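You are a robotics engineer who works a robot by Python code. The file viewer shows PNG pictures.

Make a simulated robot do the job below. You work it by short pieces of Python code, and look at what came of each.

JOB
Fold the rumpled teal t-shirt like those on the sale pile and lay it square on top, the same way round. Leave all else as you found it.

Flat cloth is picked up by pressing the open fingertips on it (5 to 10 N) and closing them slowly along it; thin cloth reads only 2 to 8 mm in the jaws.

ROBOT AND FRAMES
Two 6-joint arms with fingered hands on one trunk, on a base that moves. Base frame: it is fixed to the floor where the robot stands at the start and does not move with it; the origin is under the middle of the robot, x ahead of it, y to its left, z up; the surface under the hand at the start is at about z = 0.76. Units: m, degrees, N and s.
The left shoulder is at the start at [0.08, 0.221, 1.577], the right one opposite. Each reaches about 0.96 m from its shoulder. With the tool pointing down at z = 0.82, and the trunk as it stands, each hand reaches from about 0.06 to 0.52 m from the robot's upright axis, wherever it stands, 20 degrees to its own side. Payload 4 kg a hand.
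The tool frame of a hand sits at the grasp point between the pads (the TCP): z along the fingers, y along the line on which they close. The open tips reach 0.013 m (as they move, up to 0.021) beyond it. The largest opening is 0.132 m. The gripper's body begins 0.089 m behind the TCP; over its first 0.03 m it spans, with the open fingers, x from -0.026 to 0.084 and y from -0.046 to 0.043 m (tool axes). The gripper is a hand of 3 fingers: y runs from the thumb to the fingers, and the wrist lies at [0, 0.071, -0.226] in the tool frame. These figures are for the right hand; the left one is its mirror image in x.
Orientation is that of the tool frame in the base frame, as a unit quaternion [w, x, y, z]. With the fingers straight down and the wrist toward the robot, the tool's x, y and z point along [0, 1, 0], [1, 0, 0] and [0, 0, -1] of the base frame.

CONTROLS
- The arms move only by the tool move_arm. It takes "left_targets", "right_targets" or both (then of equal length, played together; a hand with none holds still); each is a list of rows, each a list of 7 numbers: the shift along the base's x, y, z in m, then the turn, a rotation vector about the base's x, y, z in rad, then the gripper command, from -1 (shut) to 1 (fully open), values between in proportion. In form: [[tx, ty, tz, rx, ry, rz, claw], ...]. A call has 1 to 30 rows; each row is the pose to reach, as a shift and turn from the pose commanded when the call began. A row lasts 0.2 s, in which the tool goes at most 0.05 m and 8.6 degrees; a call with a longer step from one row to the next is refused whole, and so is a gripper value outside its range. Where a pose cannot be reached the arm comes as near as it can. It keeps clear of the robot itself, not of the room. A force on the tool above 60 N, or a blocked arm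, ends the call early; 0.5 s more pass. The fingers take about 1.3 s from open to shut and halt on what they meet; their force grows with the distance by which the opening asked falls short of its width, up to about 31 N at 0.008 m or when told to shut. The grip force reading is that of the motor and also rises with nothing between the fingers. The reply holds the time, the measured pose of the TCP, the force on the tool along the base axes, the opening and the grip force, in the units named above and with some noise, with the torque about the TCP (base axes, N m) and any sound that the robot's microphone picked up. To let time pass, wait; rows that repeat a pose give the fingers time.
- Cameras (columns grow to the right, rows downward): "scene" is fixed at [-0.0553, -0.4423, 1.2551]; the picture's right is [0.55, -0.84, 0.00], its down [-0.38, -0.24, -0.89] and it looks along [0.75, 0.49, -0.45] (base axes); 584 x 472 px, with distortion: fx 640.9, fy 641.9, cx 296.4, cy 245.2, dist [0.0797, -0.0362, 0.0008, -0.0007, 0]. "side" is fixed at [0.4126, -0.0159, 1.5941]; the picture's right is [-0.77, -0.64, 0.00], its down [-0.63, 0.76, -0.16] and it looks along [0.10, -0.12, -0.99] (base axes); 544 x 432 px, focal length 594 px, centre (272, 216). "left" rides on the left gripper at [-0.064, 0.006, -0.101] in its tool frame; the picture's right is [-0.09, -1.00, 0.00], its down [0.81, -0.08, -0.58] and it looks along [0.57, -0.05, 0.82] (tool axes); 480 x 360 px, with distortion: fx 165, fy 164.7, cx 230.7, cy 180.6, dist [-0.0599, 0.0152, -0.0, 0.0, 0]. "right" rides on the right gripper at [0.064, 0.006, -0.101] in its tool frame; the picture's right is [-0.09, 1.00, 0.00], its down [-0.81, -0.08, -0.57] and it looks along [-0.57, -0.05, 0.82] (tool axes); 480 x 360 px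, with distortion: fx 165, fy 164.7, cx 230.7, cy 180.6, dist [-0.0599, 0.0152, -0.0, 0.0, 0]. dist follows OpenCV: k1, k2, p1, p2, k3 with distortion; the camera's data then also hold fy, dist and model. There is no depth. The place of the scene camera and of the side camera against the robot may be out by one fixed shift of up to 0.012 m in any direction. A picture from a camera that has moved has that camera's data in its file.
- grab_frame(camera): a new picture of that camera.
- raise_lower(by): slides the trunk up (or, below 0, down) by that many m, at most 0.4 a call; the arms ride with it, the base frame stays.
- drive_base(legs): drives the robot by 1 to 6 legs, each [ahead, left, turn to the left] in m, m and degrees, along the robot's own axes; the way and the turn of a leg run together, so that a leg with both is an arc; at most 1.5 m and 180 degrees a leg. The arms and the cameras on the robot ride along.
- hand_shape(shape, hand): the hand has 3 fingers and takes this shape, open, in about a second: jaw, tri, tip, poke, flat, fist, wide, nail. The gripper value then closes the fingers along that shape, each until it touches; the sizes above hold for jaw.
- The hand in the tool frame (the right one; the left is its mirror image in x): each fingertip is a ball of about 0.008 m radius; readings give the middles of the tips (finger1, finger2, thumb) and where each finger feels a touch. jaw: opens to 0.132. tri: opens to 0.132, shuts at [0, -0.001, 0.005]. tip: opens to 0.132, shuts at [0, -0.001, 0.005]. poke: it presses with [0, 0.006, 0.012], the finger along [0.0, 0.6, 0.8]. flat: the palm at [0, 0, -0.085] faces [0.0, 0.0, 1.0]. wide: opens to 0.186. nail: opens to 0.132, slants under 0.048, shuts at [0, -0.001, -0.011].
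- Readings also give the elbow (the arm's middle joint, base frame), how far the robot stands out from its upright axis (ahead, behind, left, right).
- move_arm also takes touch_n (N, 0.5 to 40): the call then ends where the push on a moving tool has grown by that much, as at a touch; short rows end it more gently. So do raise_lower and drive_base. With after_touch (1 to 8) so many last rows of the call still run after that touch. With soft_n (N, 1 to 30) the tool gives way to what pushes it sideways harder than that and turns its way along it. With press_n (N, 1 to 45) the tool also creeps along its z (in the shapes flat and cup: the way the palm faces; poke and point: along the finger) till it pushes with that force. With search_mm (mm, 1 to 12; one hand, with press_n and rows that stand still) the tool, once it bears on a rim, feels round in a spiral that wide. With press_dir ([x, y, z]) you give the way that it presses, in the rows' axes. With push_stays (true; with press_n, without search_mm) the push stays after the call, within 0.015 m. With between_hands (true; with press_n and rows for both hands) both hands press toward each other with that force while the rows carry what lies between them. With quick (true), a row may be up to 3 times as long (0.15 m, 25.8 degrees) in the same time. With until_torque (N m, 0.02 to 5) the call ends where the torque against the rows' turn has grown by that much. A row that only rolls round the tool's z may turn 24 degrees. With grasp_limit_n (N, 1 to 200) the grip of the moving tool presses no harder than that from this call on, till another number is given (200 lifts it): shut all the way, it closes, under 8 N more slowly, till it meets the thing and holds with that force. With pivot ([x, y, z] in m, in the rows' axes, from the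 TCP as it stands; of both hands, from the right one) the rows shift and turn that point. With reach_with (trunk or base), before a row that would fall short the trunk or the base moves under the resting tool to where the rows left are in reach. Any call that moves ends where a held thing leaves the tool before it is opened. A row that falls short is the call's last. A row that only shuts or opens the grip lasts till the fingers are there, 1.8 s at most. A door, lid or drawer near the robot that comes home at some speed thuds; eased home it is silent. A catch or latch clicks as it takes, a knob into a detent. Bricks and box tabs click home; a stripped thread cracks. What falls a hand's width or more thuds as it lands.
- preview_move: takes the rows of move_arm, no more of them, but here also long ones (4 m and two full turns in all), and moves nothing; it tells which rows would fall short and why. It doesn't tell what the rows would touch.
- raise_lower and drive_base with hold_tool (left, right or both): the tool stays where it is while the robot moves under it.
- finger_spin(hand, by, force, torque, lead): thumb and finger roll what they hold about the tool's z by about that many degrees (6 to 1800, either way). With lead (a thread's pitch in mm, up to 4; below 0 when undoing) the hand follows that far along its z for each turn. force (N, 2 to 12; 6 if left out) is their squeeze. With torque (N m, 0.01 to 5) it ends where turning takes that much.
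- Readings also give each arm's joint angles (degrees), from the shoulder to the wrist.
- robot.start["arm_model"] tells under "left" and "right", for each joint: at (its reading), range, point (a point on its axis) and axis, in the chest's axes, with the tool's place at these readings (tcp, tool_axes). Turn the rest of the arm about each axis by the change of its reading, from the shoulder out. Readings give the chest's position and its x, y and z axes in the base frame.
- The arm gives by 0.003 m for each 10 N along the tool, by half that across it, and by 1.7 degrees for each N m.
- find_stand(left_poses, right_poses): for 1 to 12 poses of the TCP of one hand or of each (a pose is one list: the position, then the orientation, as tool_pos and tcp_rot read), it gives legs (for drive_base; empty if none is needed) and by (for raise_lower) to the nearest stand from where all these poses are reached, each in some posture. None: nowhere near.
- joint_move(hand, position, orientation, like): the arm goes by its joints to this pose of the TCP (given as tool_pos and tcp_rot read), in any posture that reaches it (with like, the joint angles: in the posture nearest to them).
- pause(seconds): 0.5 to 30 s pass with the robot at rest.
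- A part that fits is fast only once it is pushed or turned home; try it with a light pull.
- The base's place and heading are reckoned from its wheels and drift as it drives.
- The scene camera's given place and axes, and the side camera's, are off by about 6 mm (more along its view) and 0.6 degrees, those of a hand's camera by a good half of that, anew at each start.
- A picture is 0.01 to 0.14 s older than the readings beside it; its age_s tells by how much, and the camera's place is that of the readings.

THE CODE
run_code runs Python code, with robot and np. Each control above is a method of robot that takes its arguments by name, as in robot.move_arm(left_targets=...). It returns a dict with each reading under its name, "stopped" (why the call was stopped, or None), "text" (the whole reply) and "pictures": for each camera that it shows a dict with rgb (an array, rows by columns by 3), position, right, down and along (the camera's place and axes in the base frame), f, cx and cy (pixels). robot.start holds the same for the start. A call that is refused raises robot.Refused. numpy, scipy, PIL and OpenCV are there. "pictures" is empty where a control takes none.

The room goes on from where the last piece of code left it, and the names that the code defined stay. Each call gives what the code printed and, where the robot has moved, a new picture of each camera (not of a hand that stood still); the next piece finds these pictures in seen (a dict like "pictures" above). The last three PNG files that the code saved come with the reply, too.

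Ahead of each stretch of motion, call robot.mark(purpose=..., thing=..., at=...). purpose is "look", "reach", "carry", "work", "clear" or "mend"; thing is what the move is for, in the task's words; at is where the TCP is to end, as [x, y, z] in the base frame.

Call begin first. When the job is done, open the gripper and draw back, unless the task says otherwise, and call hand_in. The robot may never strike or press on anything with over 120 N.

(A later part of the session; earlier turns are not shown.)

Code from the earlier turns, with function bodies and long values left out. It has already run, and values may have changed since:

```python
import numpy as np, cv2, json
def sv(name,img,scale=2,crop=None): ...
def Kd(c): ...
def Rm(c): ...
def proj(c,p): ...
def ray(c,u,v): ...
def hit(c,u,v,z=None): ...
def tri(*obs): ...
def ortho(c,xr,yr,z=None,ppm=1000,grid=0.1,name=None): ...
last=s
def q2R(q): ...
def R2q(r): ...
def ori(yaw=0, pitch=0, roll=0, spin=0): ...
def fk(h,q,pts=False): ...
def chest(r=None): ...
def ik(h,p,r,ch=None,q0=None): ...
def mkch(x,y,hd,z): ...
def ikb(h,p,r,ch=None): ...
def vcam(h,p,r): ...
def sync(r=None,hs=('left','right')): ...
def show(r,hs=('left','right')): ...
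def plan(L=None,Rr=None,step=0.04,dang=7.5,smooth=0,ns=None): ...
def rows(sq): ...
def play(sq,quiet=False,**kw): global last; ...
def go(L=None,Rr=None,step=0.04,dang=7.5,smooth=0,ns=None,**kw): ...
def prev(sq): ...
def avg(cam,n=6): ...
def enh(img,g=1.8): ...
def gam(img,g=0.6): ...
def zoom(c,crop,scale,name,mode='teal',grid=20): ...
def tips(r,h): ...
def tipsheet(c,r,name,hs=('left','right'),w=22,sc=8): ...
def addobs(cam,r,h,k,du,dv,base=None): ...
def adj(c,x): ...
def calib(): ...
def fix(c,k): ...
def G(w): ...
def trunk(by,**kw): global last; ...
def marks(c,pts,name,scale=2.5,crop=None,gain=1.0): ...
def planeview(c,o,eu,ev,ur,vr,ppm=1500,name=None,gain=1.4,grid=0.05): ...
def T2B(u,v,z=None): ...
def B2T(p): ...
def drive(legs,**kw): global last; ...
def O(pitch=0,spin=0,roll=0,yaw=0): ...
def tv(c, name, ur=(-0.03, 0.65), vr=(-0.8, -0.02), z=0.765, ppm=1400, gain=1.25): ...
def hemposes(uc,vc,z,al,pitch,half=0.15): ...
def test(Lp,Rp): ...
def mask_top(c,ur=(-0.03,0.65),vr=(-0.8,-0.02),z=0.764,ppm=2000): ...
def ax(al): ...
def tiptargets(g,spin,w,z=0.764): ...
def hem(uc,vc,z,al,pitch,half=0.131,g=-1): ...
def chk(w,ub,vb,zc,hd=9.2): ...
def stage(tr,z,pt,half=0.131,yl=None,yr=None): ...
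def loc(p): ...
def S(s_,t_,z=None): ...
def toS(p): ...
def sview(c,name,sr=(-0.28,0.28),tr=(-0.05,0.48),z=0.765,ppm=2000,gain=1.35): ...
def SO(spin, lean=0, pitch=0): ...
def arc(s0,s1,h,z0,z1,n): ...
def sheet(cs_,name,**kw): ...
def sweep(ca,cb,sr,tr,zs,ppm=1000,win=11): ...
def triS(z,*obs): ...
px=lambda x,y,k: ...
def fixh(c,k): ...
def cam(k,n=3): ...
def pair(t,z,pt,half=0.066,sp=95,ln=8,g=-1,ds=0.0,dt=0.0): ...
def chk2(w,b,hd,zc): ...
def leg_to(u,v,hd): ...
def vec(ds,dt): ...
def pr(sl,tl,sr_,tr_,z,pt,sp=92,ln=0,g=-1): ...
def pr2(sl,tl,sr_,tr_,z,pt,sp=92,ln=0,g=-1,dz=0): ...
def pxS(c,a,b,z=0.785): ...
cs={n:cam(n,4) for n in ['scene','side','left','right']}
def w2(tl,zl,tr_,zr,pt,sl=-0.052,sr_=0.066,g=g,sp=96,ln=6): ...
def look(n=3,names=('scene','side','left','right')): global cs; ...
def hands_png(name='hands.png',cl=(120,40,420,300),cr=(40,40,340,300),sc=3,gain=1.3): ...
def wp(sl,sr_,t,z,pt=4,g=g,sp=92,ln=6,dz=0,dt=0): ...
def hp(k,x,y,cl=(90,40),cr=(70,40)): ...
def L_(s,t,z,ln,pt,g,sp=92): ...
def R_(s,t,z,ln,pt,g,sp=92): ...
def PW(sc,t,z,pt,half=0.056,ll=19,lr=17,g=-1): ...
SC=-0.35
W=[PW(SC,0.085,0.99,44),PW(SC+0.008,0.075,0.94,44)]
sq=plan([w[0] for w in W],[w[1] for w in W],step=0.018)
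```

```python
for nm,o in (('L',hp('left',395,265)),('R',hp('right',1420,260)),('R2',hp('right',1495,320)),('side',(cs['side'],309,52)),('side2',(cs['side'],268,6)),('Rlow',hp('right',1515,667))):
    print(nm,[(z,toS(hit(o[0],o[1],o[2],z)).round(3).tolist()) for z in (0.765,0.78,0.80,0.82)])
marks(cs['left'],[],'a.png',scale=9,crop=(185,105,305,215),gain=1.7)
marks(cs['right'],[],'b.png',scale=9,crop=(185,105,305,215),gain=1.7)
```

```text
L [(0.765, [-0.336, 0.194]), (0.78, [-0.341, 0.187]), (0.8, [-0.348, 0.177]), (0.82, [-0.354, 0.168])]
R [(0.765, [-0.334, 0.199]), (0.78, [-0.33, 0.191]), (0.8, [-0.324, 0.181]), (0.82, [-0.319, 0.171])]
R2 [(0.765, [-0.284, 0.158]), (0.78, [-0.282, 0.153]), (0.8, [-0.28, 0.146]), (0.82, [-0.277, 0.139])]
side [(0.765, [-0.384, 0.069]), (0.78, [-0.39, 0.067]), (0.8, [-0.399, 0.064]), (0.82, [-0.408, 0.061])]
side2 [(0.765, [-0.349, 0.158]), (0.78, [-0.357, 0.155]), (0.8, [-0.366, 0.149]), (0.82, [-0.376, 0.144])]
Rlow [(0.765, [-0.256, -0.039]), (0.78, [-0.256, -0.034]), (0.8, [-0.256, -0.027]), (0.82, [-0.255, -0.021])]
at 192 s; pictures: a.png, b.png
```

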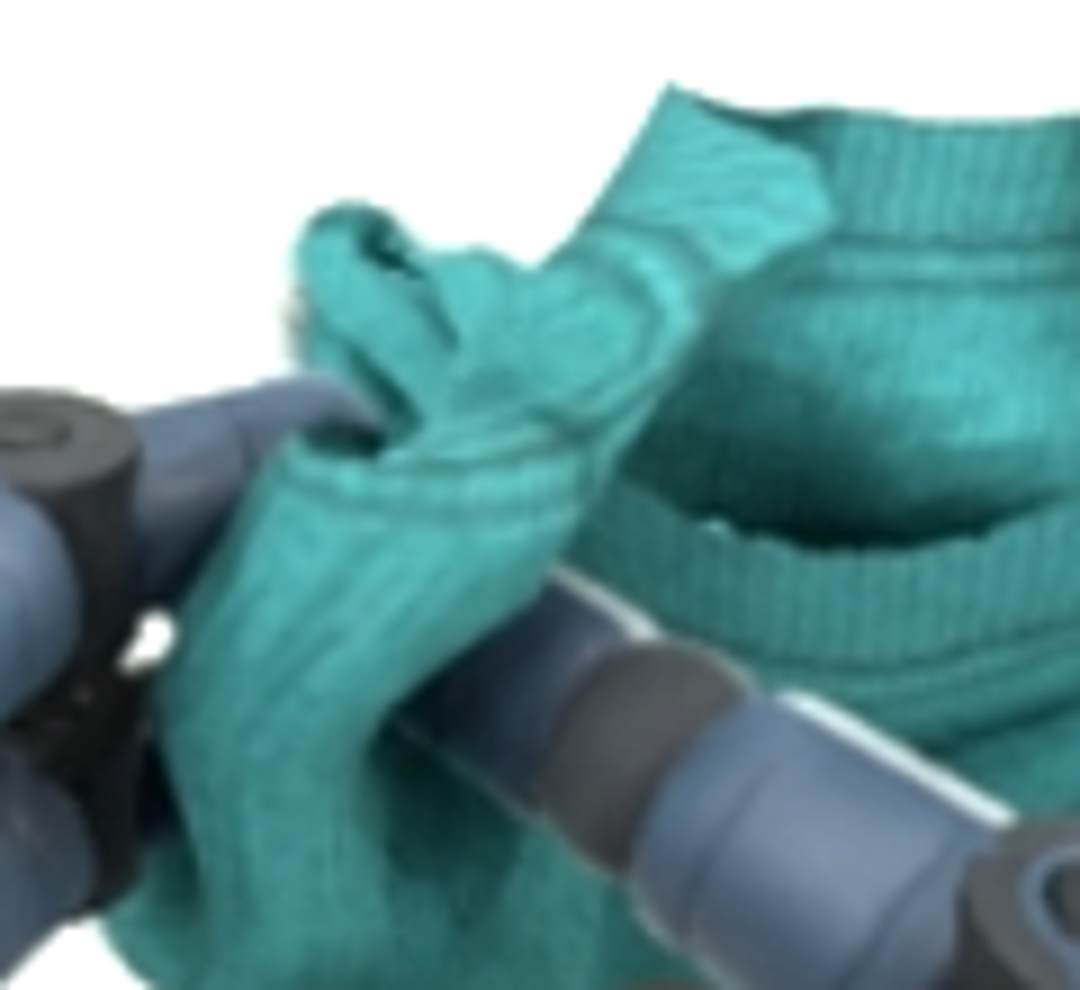

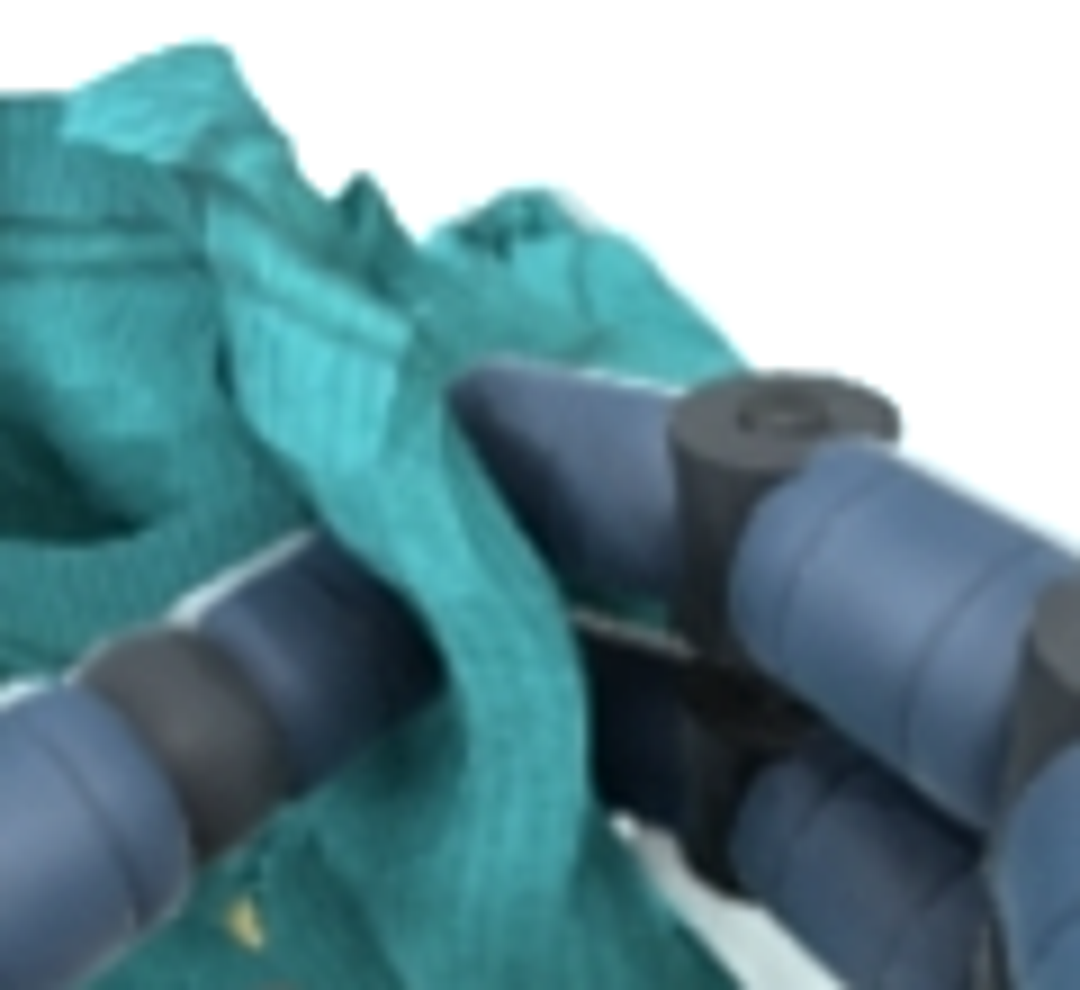

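```python
robot.mark(purpose="mend",thing="folded teal t-shirt",at=list(S(-0.214,0.16,0.81)))
W=[PW(-0.315,0.095,0.90,38),PW(-0.285,0.13,0.855,24),PW(-0.27,0.158,0.812,8)]
sq=plan([w[0] for w in W],[w[1] for w in W],step=0.02,smooth=1); prev(sq)
r=play(sq)
look(4); hands_png(cl=(90,40,390,300),cr=(70,40,370,300))
sheet([cs['left'],cs['right']],'a.png',sr=(-0.42,-0.10),tr=(-0.08,0.27),z=0.775,ppm=2600,gain=1.3)
```

```text
10 rows; every row is in reach
left fingertips at the last pose, as now bent (base frame): [[0.71, -0.375, 0.807], [0.687, -0.38, 0.804], [0.7, -0.389, 0.814]]
right fingertips at the last pose, as now bent (base frame): [[0.733, -0.498, 0.812], [0.71, -0.502, 0.807], [0.719, -0.488, 0.817]]
t 194.7 stopped: None
  left [0.7013, -0.3857, 0.8106] F [0.7, 0.7, -0.7] w 0.0113 gf 31.2 q [14.0, 13.1, 0.0, 72.3, 58.8, -94.6, 73.3]
  right [0.7183, -0.4953, 0.815] F [-0.7, -0.2, 1.5] w 0.0121 gf 30.6 q [-20.9, 15.0, 0.0, 71.1, 55.7, -64.5, 93.5]
   ["left joints allow a turn about the tool's z of: [40.0, -90.0]", "right joints allow a turn about the tool's z of: [50.0, -290.0]"]
at 195 s; pictures: scene, right, left, side, hands.png, a.png
```

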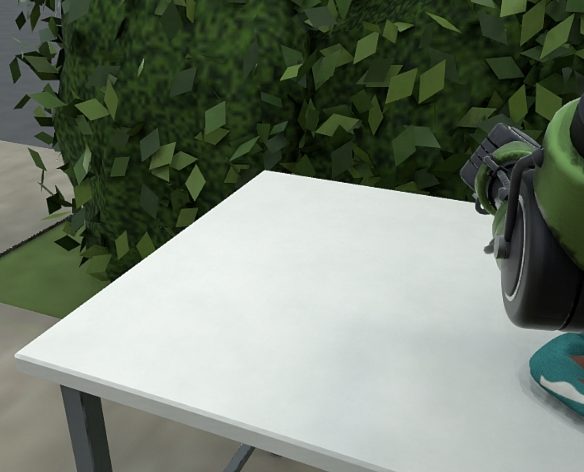

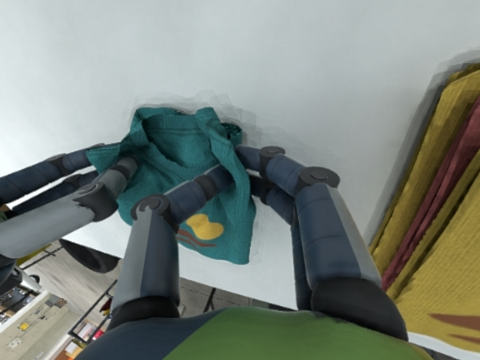

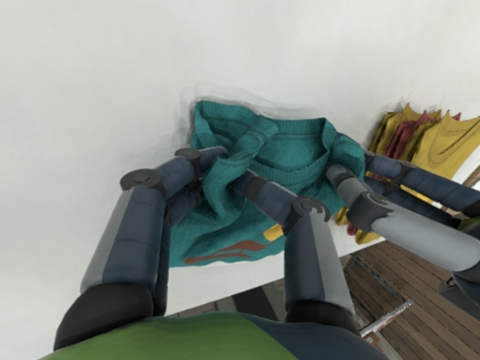

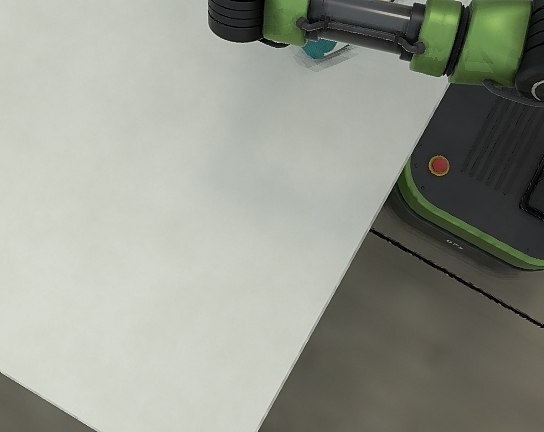

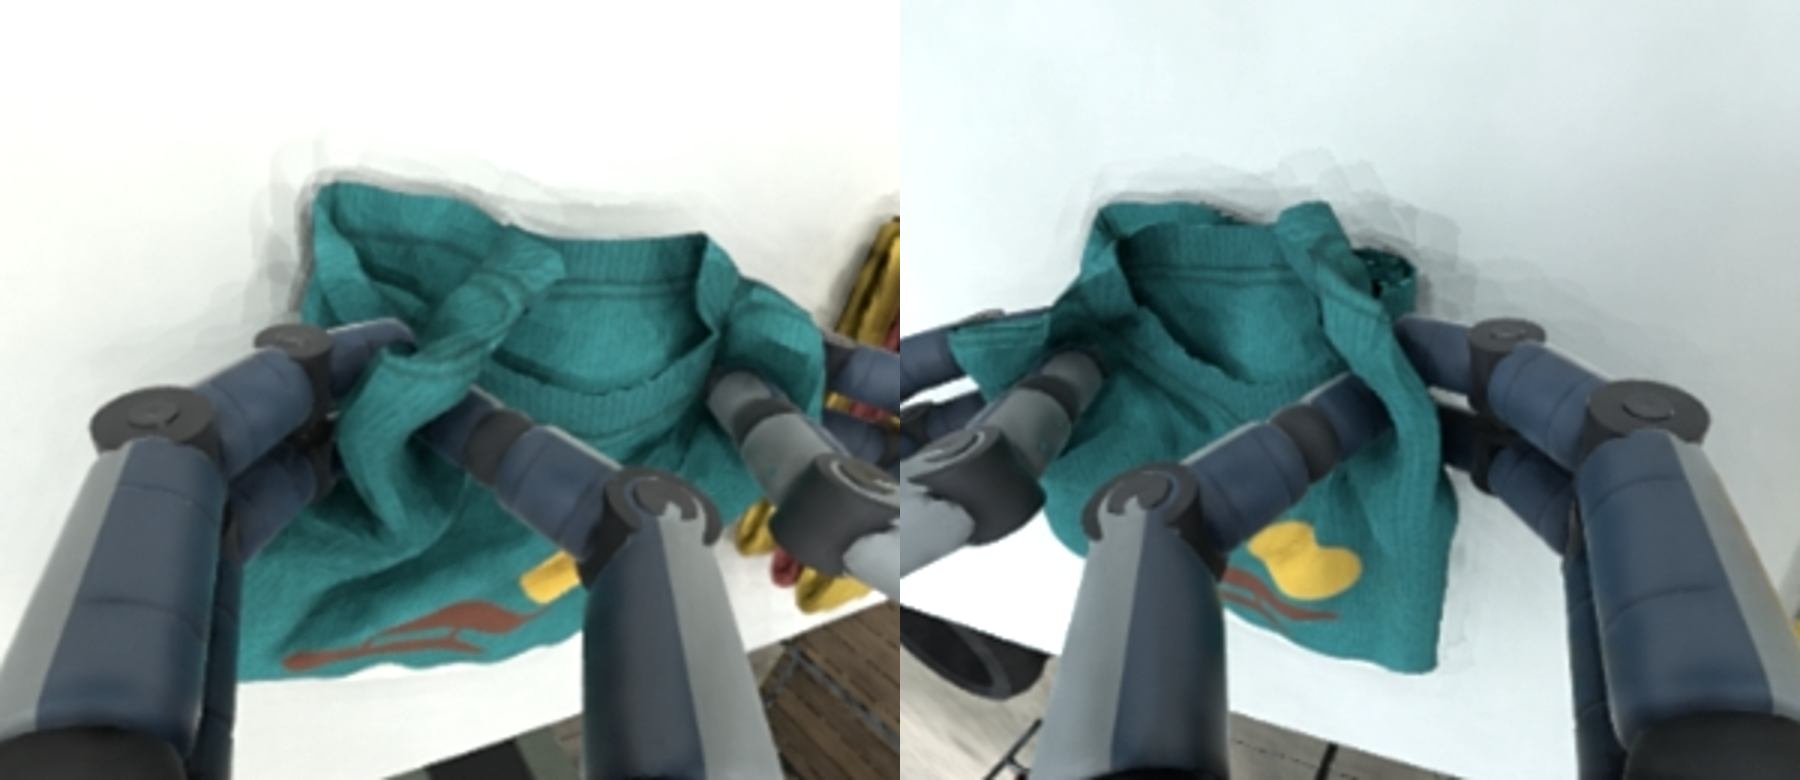

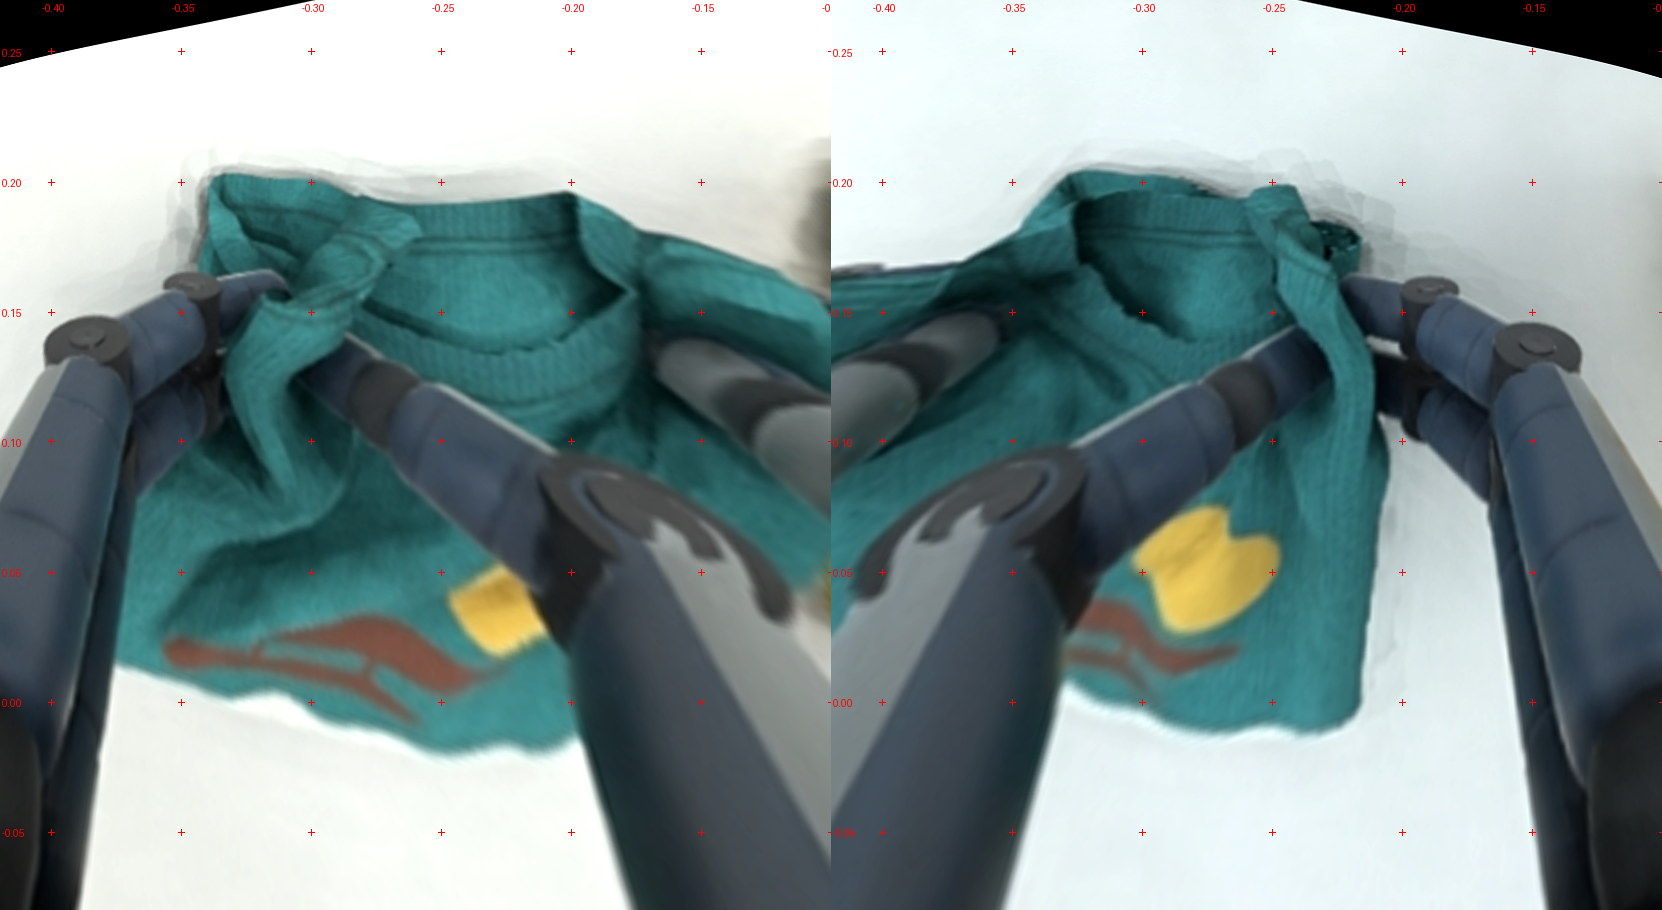

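```python
for h in ('left','right'): print(h,[ (np.round(toS(p),3).tolist(),round(float(p[2]),4)) for p in tips(last,h)])
robot.mark(purpose="mend",thing="right shoulder of the teal t-shirt",at=list(S(-0.200,0.158,0.79)))
Lw=[L_(-0.328,0.163,0.80,19,4,-1),None,None]
Rw=[R_(-0.216,0.158,0.792,11,3,-1),R_(-0.200,0.158,0.790,7,3,G(0.036)),R_(-0.200,0.158,0.790,7,3,G(0.036))]
sq=plan(Lw,Rw,ns=[2,3,1]); prev(sq)
r=play(sq)
for h in ('left','right'): print(h,[ (np.round(toS(p),3).tolist(),round(float(p[2]),4)) for p in tips(last,h)])
look(4); hands_png(cl=(90,40,390,300),cr=(70,40,370,300))
marks(cs['right'],[],'b.png',scale=8,crop=(170,95,310,225),gain=1.7)
```

```text
left [([-0.33, 0.17], 0.8062), ([-0.331, 0.146], 0.8032), ([-0.319, 0.158], 0.8127)]
right [([-0.206, 0.166], 0.8126), ([-0.206, 0.143], 0.8085), ([-0.218, 0.154], 0.8172)]
6 rows; every row is in reach
left fingertips at the last pose, as now bent (base frame): [[0.715, -0.373, 0.796], [0.691, -0.377, 0.795], [0.705, -0.386, 0.804]]
right fingertips at the last pose, as now bent (base frame): [[0.735, -0.512, 0.788], [0.712, -0.517, 0.786], [0.721, -0.502, 0.792]]
t 196.3 stopped: None
  left [0.7046, -0.3817, 0.8012] F [0.2, -0.1, -0.6] w 0.0112 gf 31.3 q [13.8, 16.5, 0.0, 66.2, 58.0, -94.7, 74.1]
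  right [0.7228, -0.5075, 0.7902] F [0.8, -0.1, 0.0] w 0.0369 gf 0.0 q [-22.6, 19.5, 0.0, 64.2, 45.7, -65.7, 100.9]
   ["left joints allow a turn about the tool's z of: [50.0, -90.0]", "right joints allow a turn about the tool's z of: [50.0, -140.0]"]
left [([-0.333, 0.174], 0.7959), ([-0.334, 0.15], 0.7946), ([-0.322, 0.162], 0.8033)]
right [([-0.173, 0.168], 0.7826), ([-0.174, 0.144], 0.7814), ([-0.227, 0.157], 0.7899)]
at 201 s; pictures: scene, right, left, side, hands.png, b.png
```

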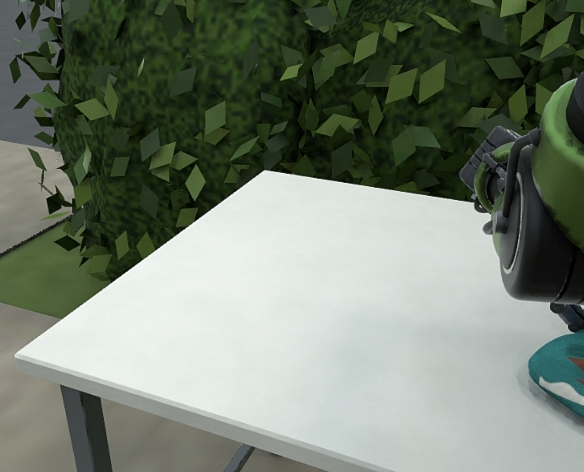

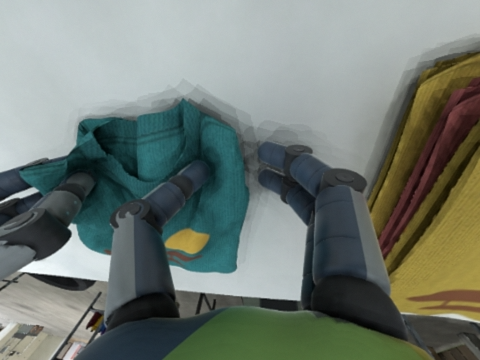

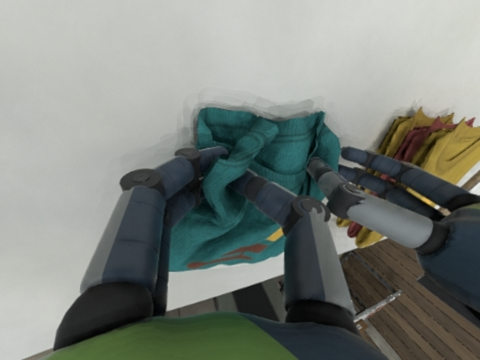

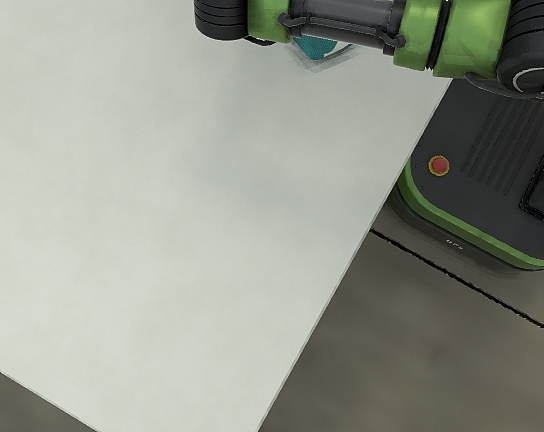

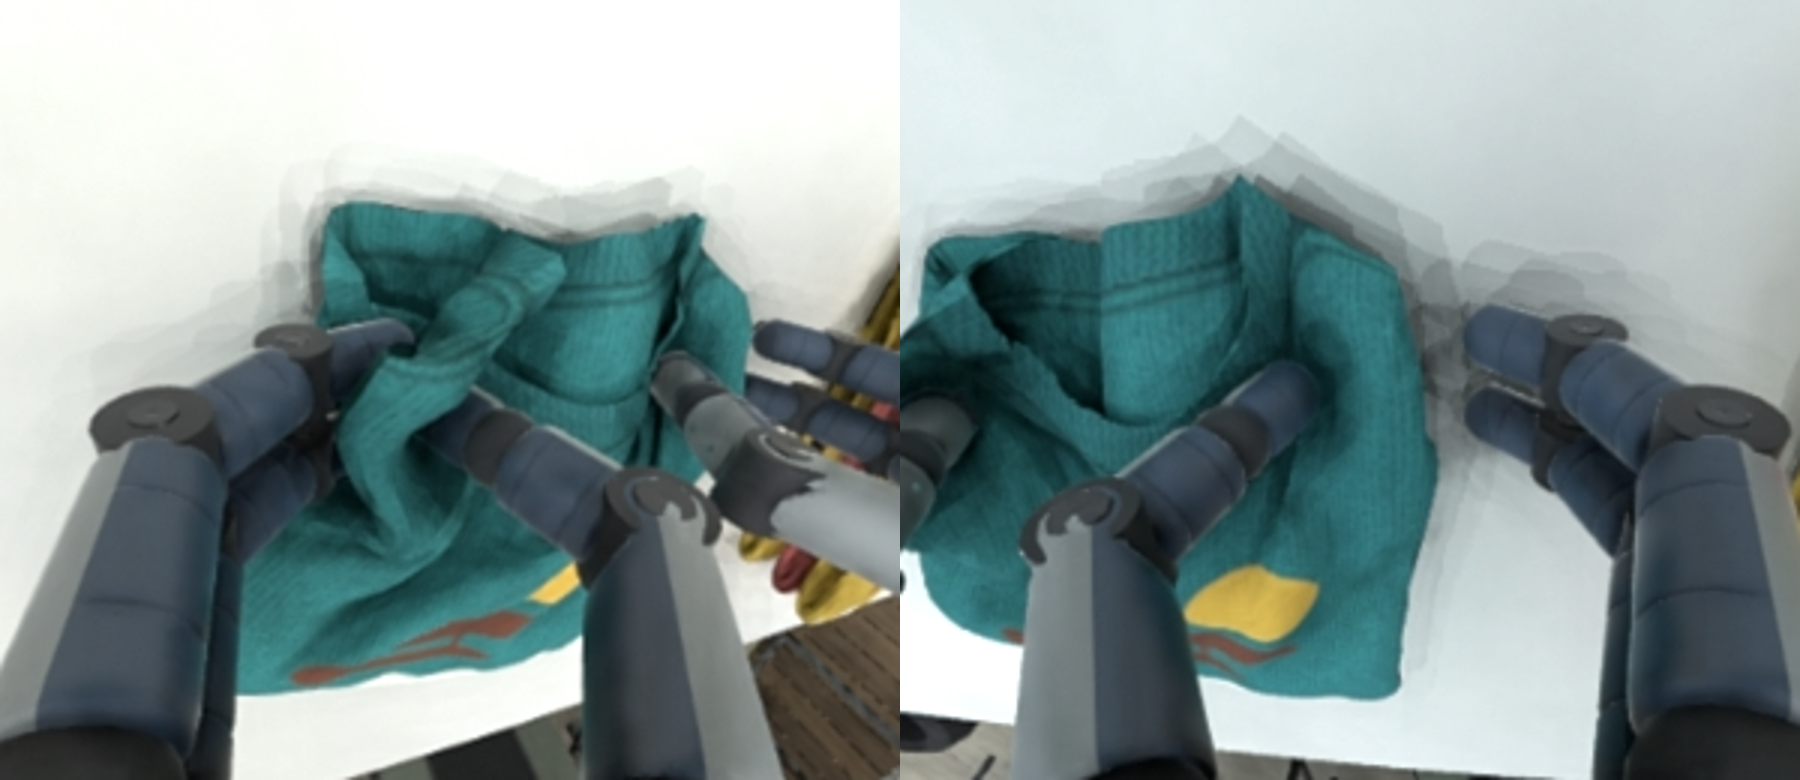

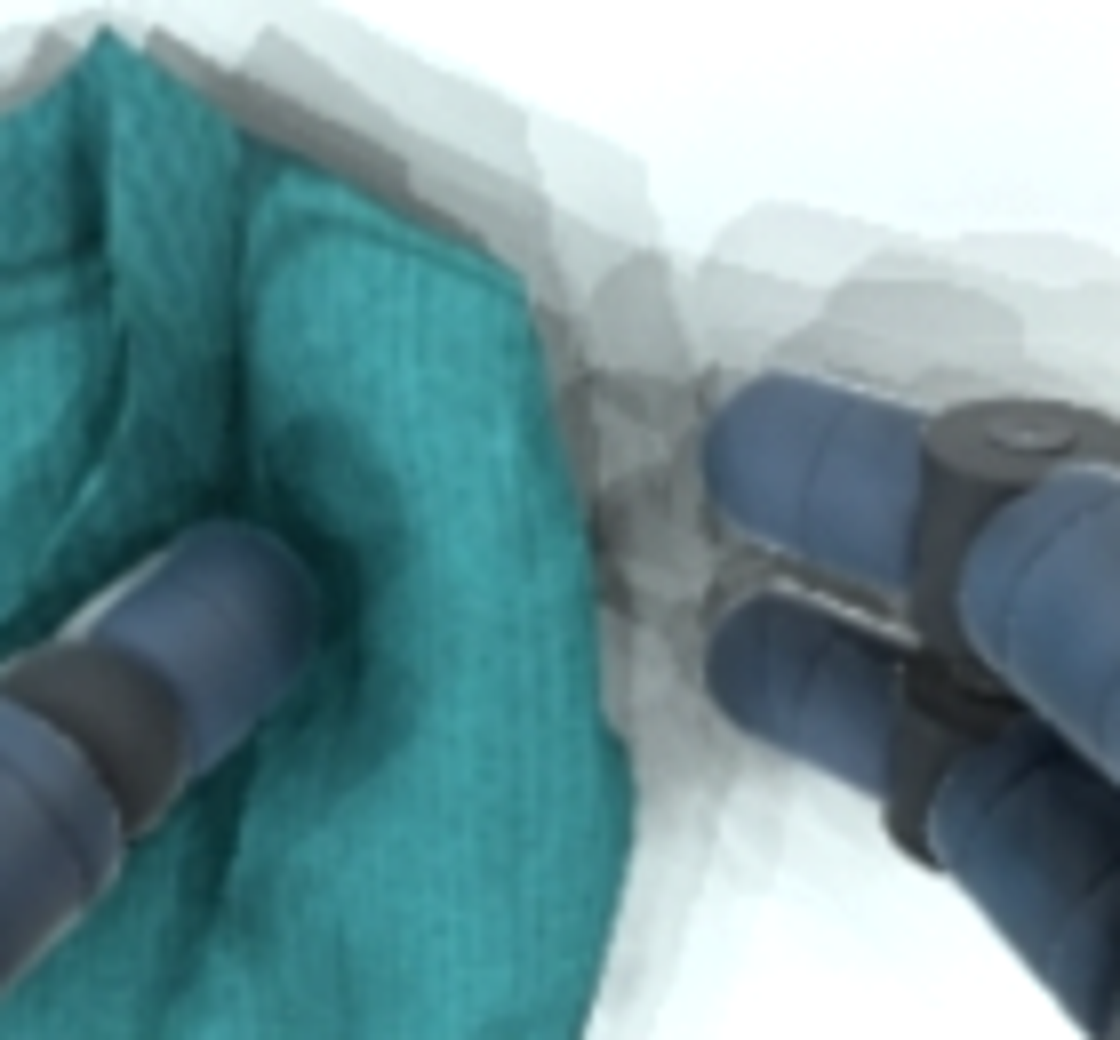

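```python
p,e=tri(hp('left',747,292),hp('right',1396,272)); print('shoulder corner',toS(p).round(3),p[2],e)
p,e=tri(hp('left',698,213),hp('right',1242,177)); print('neckR',toS(p).round(3),p[2],e)
for nm,o in (('edge',hp('right',1418,350)),('edge2',hp('right',1425,420)),('edge3',hp('right',1437,460))):
    print(nm,[(z,toS(hit(o[0],o[1],o[2],z)).round(3).tolist()) for z in (0.765,0.78,0.80)])
marks(cs['left'],[],'a.png',scale=8,crop=(280,95,420,225),gain=1.5)
```

```text
shoulder corner [-0.197  0.185] 0.7824 [0.0001, 0.0001]
neckR [-0.229  0.208] 0.7796 [0.0001, 0.0001]
edge [(0.765, [-0.196, 0.158]), (0.78, [-0.194, 0.164]), (0.8, [-0.192, 0.173])]
edge2 [(0.765, [-0.196, 0.134]), (0.78, [-0.194, 0.144]), (0.8, [-0.192, 0.156])]
edge3 [(0.765, [-0.193, 0.119]), (0.78, [-0.192, 0.13]), (0.8, [-0.19, 0.145])]
at 201 s; pictures: a.png
```

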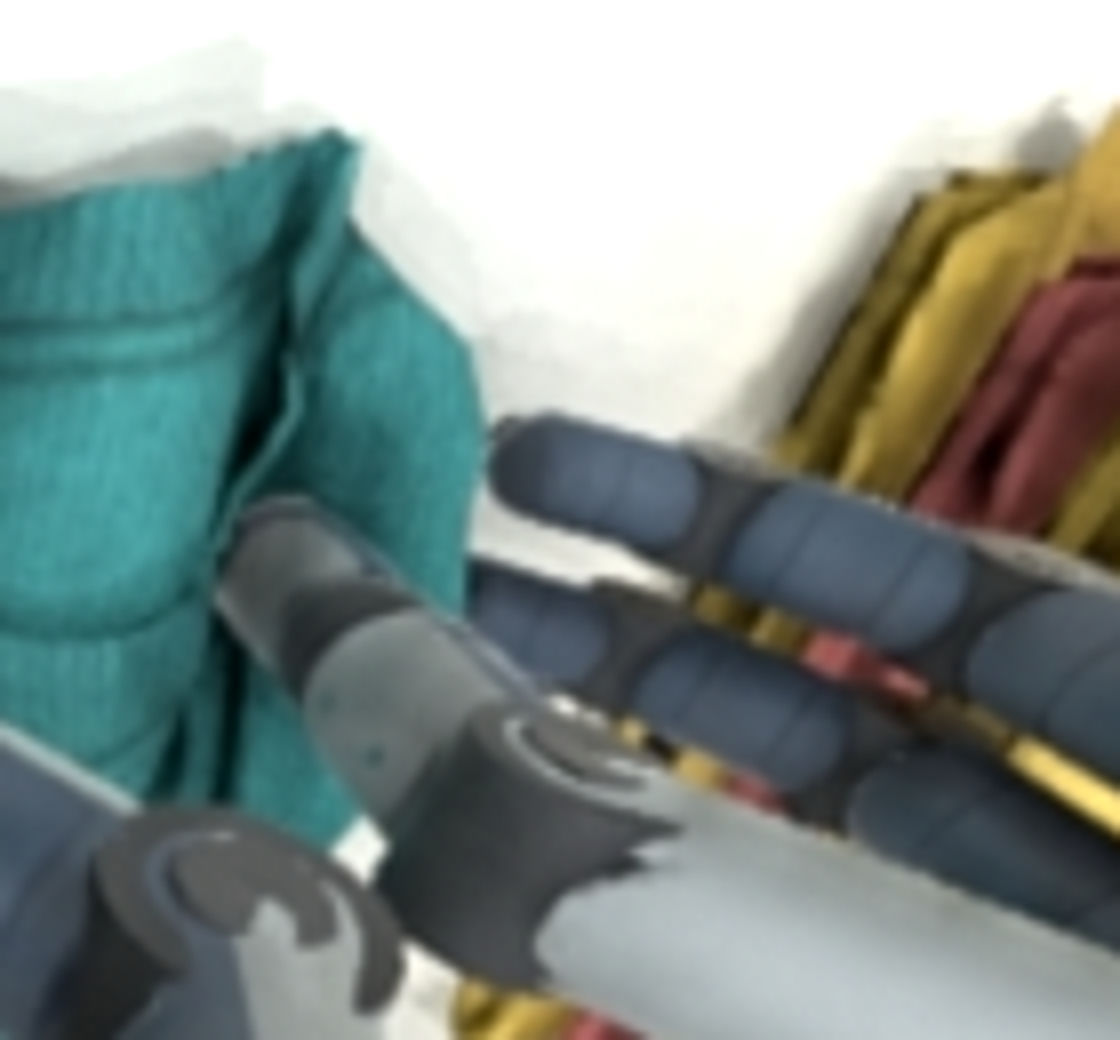

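```python
Rw=[R_(-0.203,0.159,0.787,6,3,G(0.036)),
    R_(-0.2085,0.159,0.7865,7,3,G(0.026)),
    R_(-0.2135,0.159,0.786,9,3,G(0.016)),
    R_(-0.218,0.159,0.786,12,3,G(0.007)),
    R_(-0.219,0.159,0.786,13,3,-1),
    R_(-0.219,0.159,0.786,13,3,-1)]
sq=plan(None,Rw,ns=[1,2,2,2,1,2]); prev(sq)
r=play(sq)
for h in ('left','right'): print(h,[ (np.round(toS(p),3).tolist(),round(float(p[2]),4)) for p in tips(last,h)])
look(4); hands_png(cl=(90,40,390,300),cr=(70,40,370,300))
```

```text
10 rows; every row is in reach
right fingertips at the last pose, as now bent (base frame): [[0.736, -0.51, 0.777], [0.712, -0.514, 0.775], [0.716, -0.462, 0.789]]
t 205.0 stopped: None
  right [0.7208, -0.4892, 0.7878] F [0.6, 0.3, -1.2] w 0.0119 gf 31.4 q [-22.1, 20.2, 0.0, 60.5, 53.4, -63.2, 95.2]
   ["right joints allow a turn about the tool's z of: [50.0, -90.0]"]
left [([-0.333, 0.174], 0.796), ([-0.334, 0.15], 0.7947), ([-0.322, 0.162], 0.8034)]
right [([-0.211, 0.169], 0.7842), ([-0.211, 0.145], 0.7831), ([-0.224, 0.157], 0.7896)]
at 206 s; pictures: scene, right, side, hands.png
```

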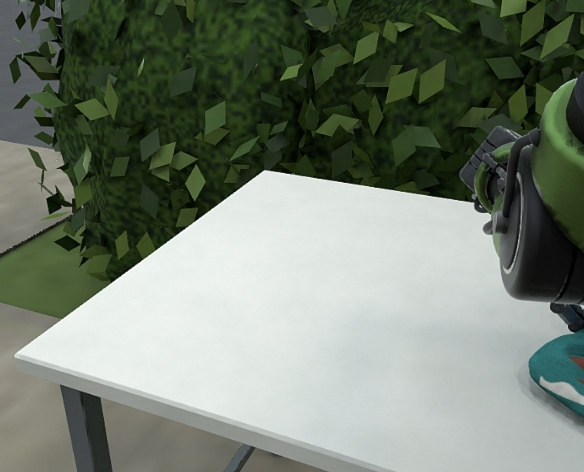

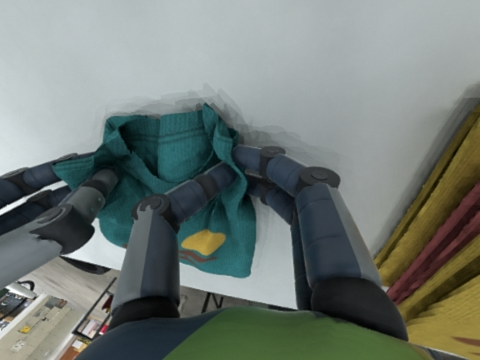

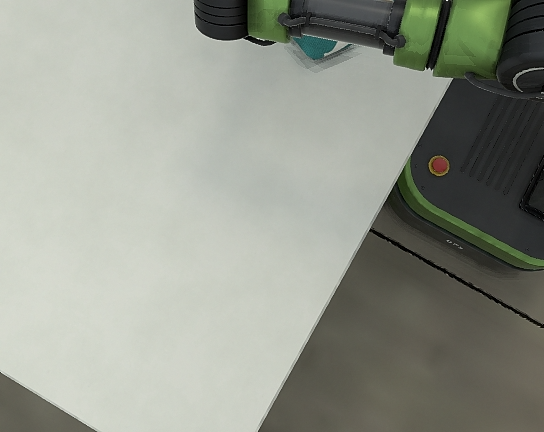

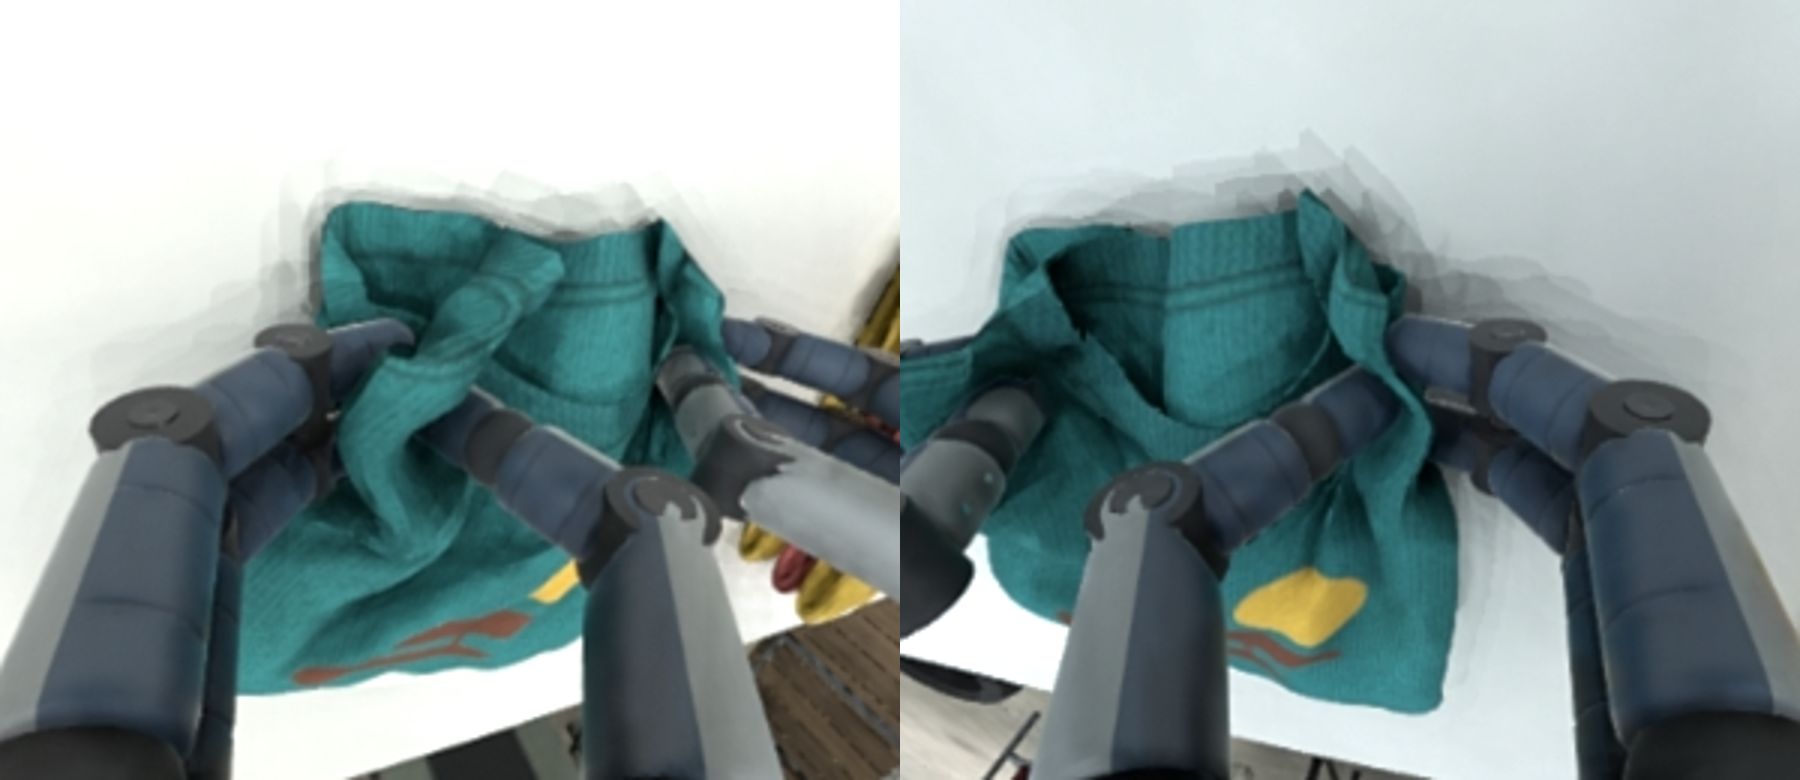

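```python
robot.mark(purpose="mend",thing="teal t-shirt",at=list(S(-0.235,0.075,0.91)))
W=[PW(-0.276,0.155,0.825,10,half=0.057,lr=15),PW(-0.284,0.125,0.87,20,half=0.058,lr=17),PW(-0.295,0.07,0.915,26,half=0.059,lr=18)]
sq=plan([w[0] for w in W],[w[1] for w in W],step=0.02,smooth=1); prev(sq)
r=play(sq)
look(2,('left','right','side')); hands_png(cl=(90,20,390,280),cr=(70,20,370,280))
sheet([cs['left'],cs['right']],'a.png',sr=(-0.44,-0.12),tr=(-0.08,0.27),z=0.775,ppm=2600,gain=1.3)
```

```text
10 rows; every row is in reach
left fingertips at the last pose, as now bent (base frame): [[0.619, -0.364, 0.915], [0.598, -0.368, 0.904], [0.608, -0.378, 0.917]]
right fingertips at the last pose, as now bent (base frame): [[0.643, -0.492, 0.919], [0.621, -0.496, 0.908], [0.627, -0.483, 0.92]]
t 209.1 stopped: None
  left [0.6088, -0.3739, 0.914] F [0.2, -0.8, 0.1] w 0.0112 gf 31.0 q [24.7, -7.2, 0.0, 110.1, 64.7, -103.5, 68.8]
  right [0.6285, -0.4871, 0.9178] F [-0.6, -0.2, -1.1] w 0.0119 gf 31.3 q [-32.4, -4.0, 0.0, 107.8, 43.1, -57.2, 102.5]
   ["left joints allow a turn about the tool's z of: [20.0, -100.0]", "right joints allow a turn about the tool's z of: [40.0, -100.0]"]
at 209 s; pictures: scene, right, left, side, hands.png, a.png
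```

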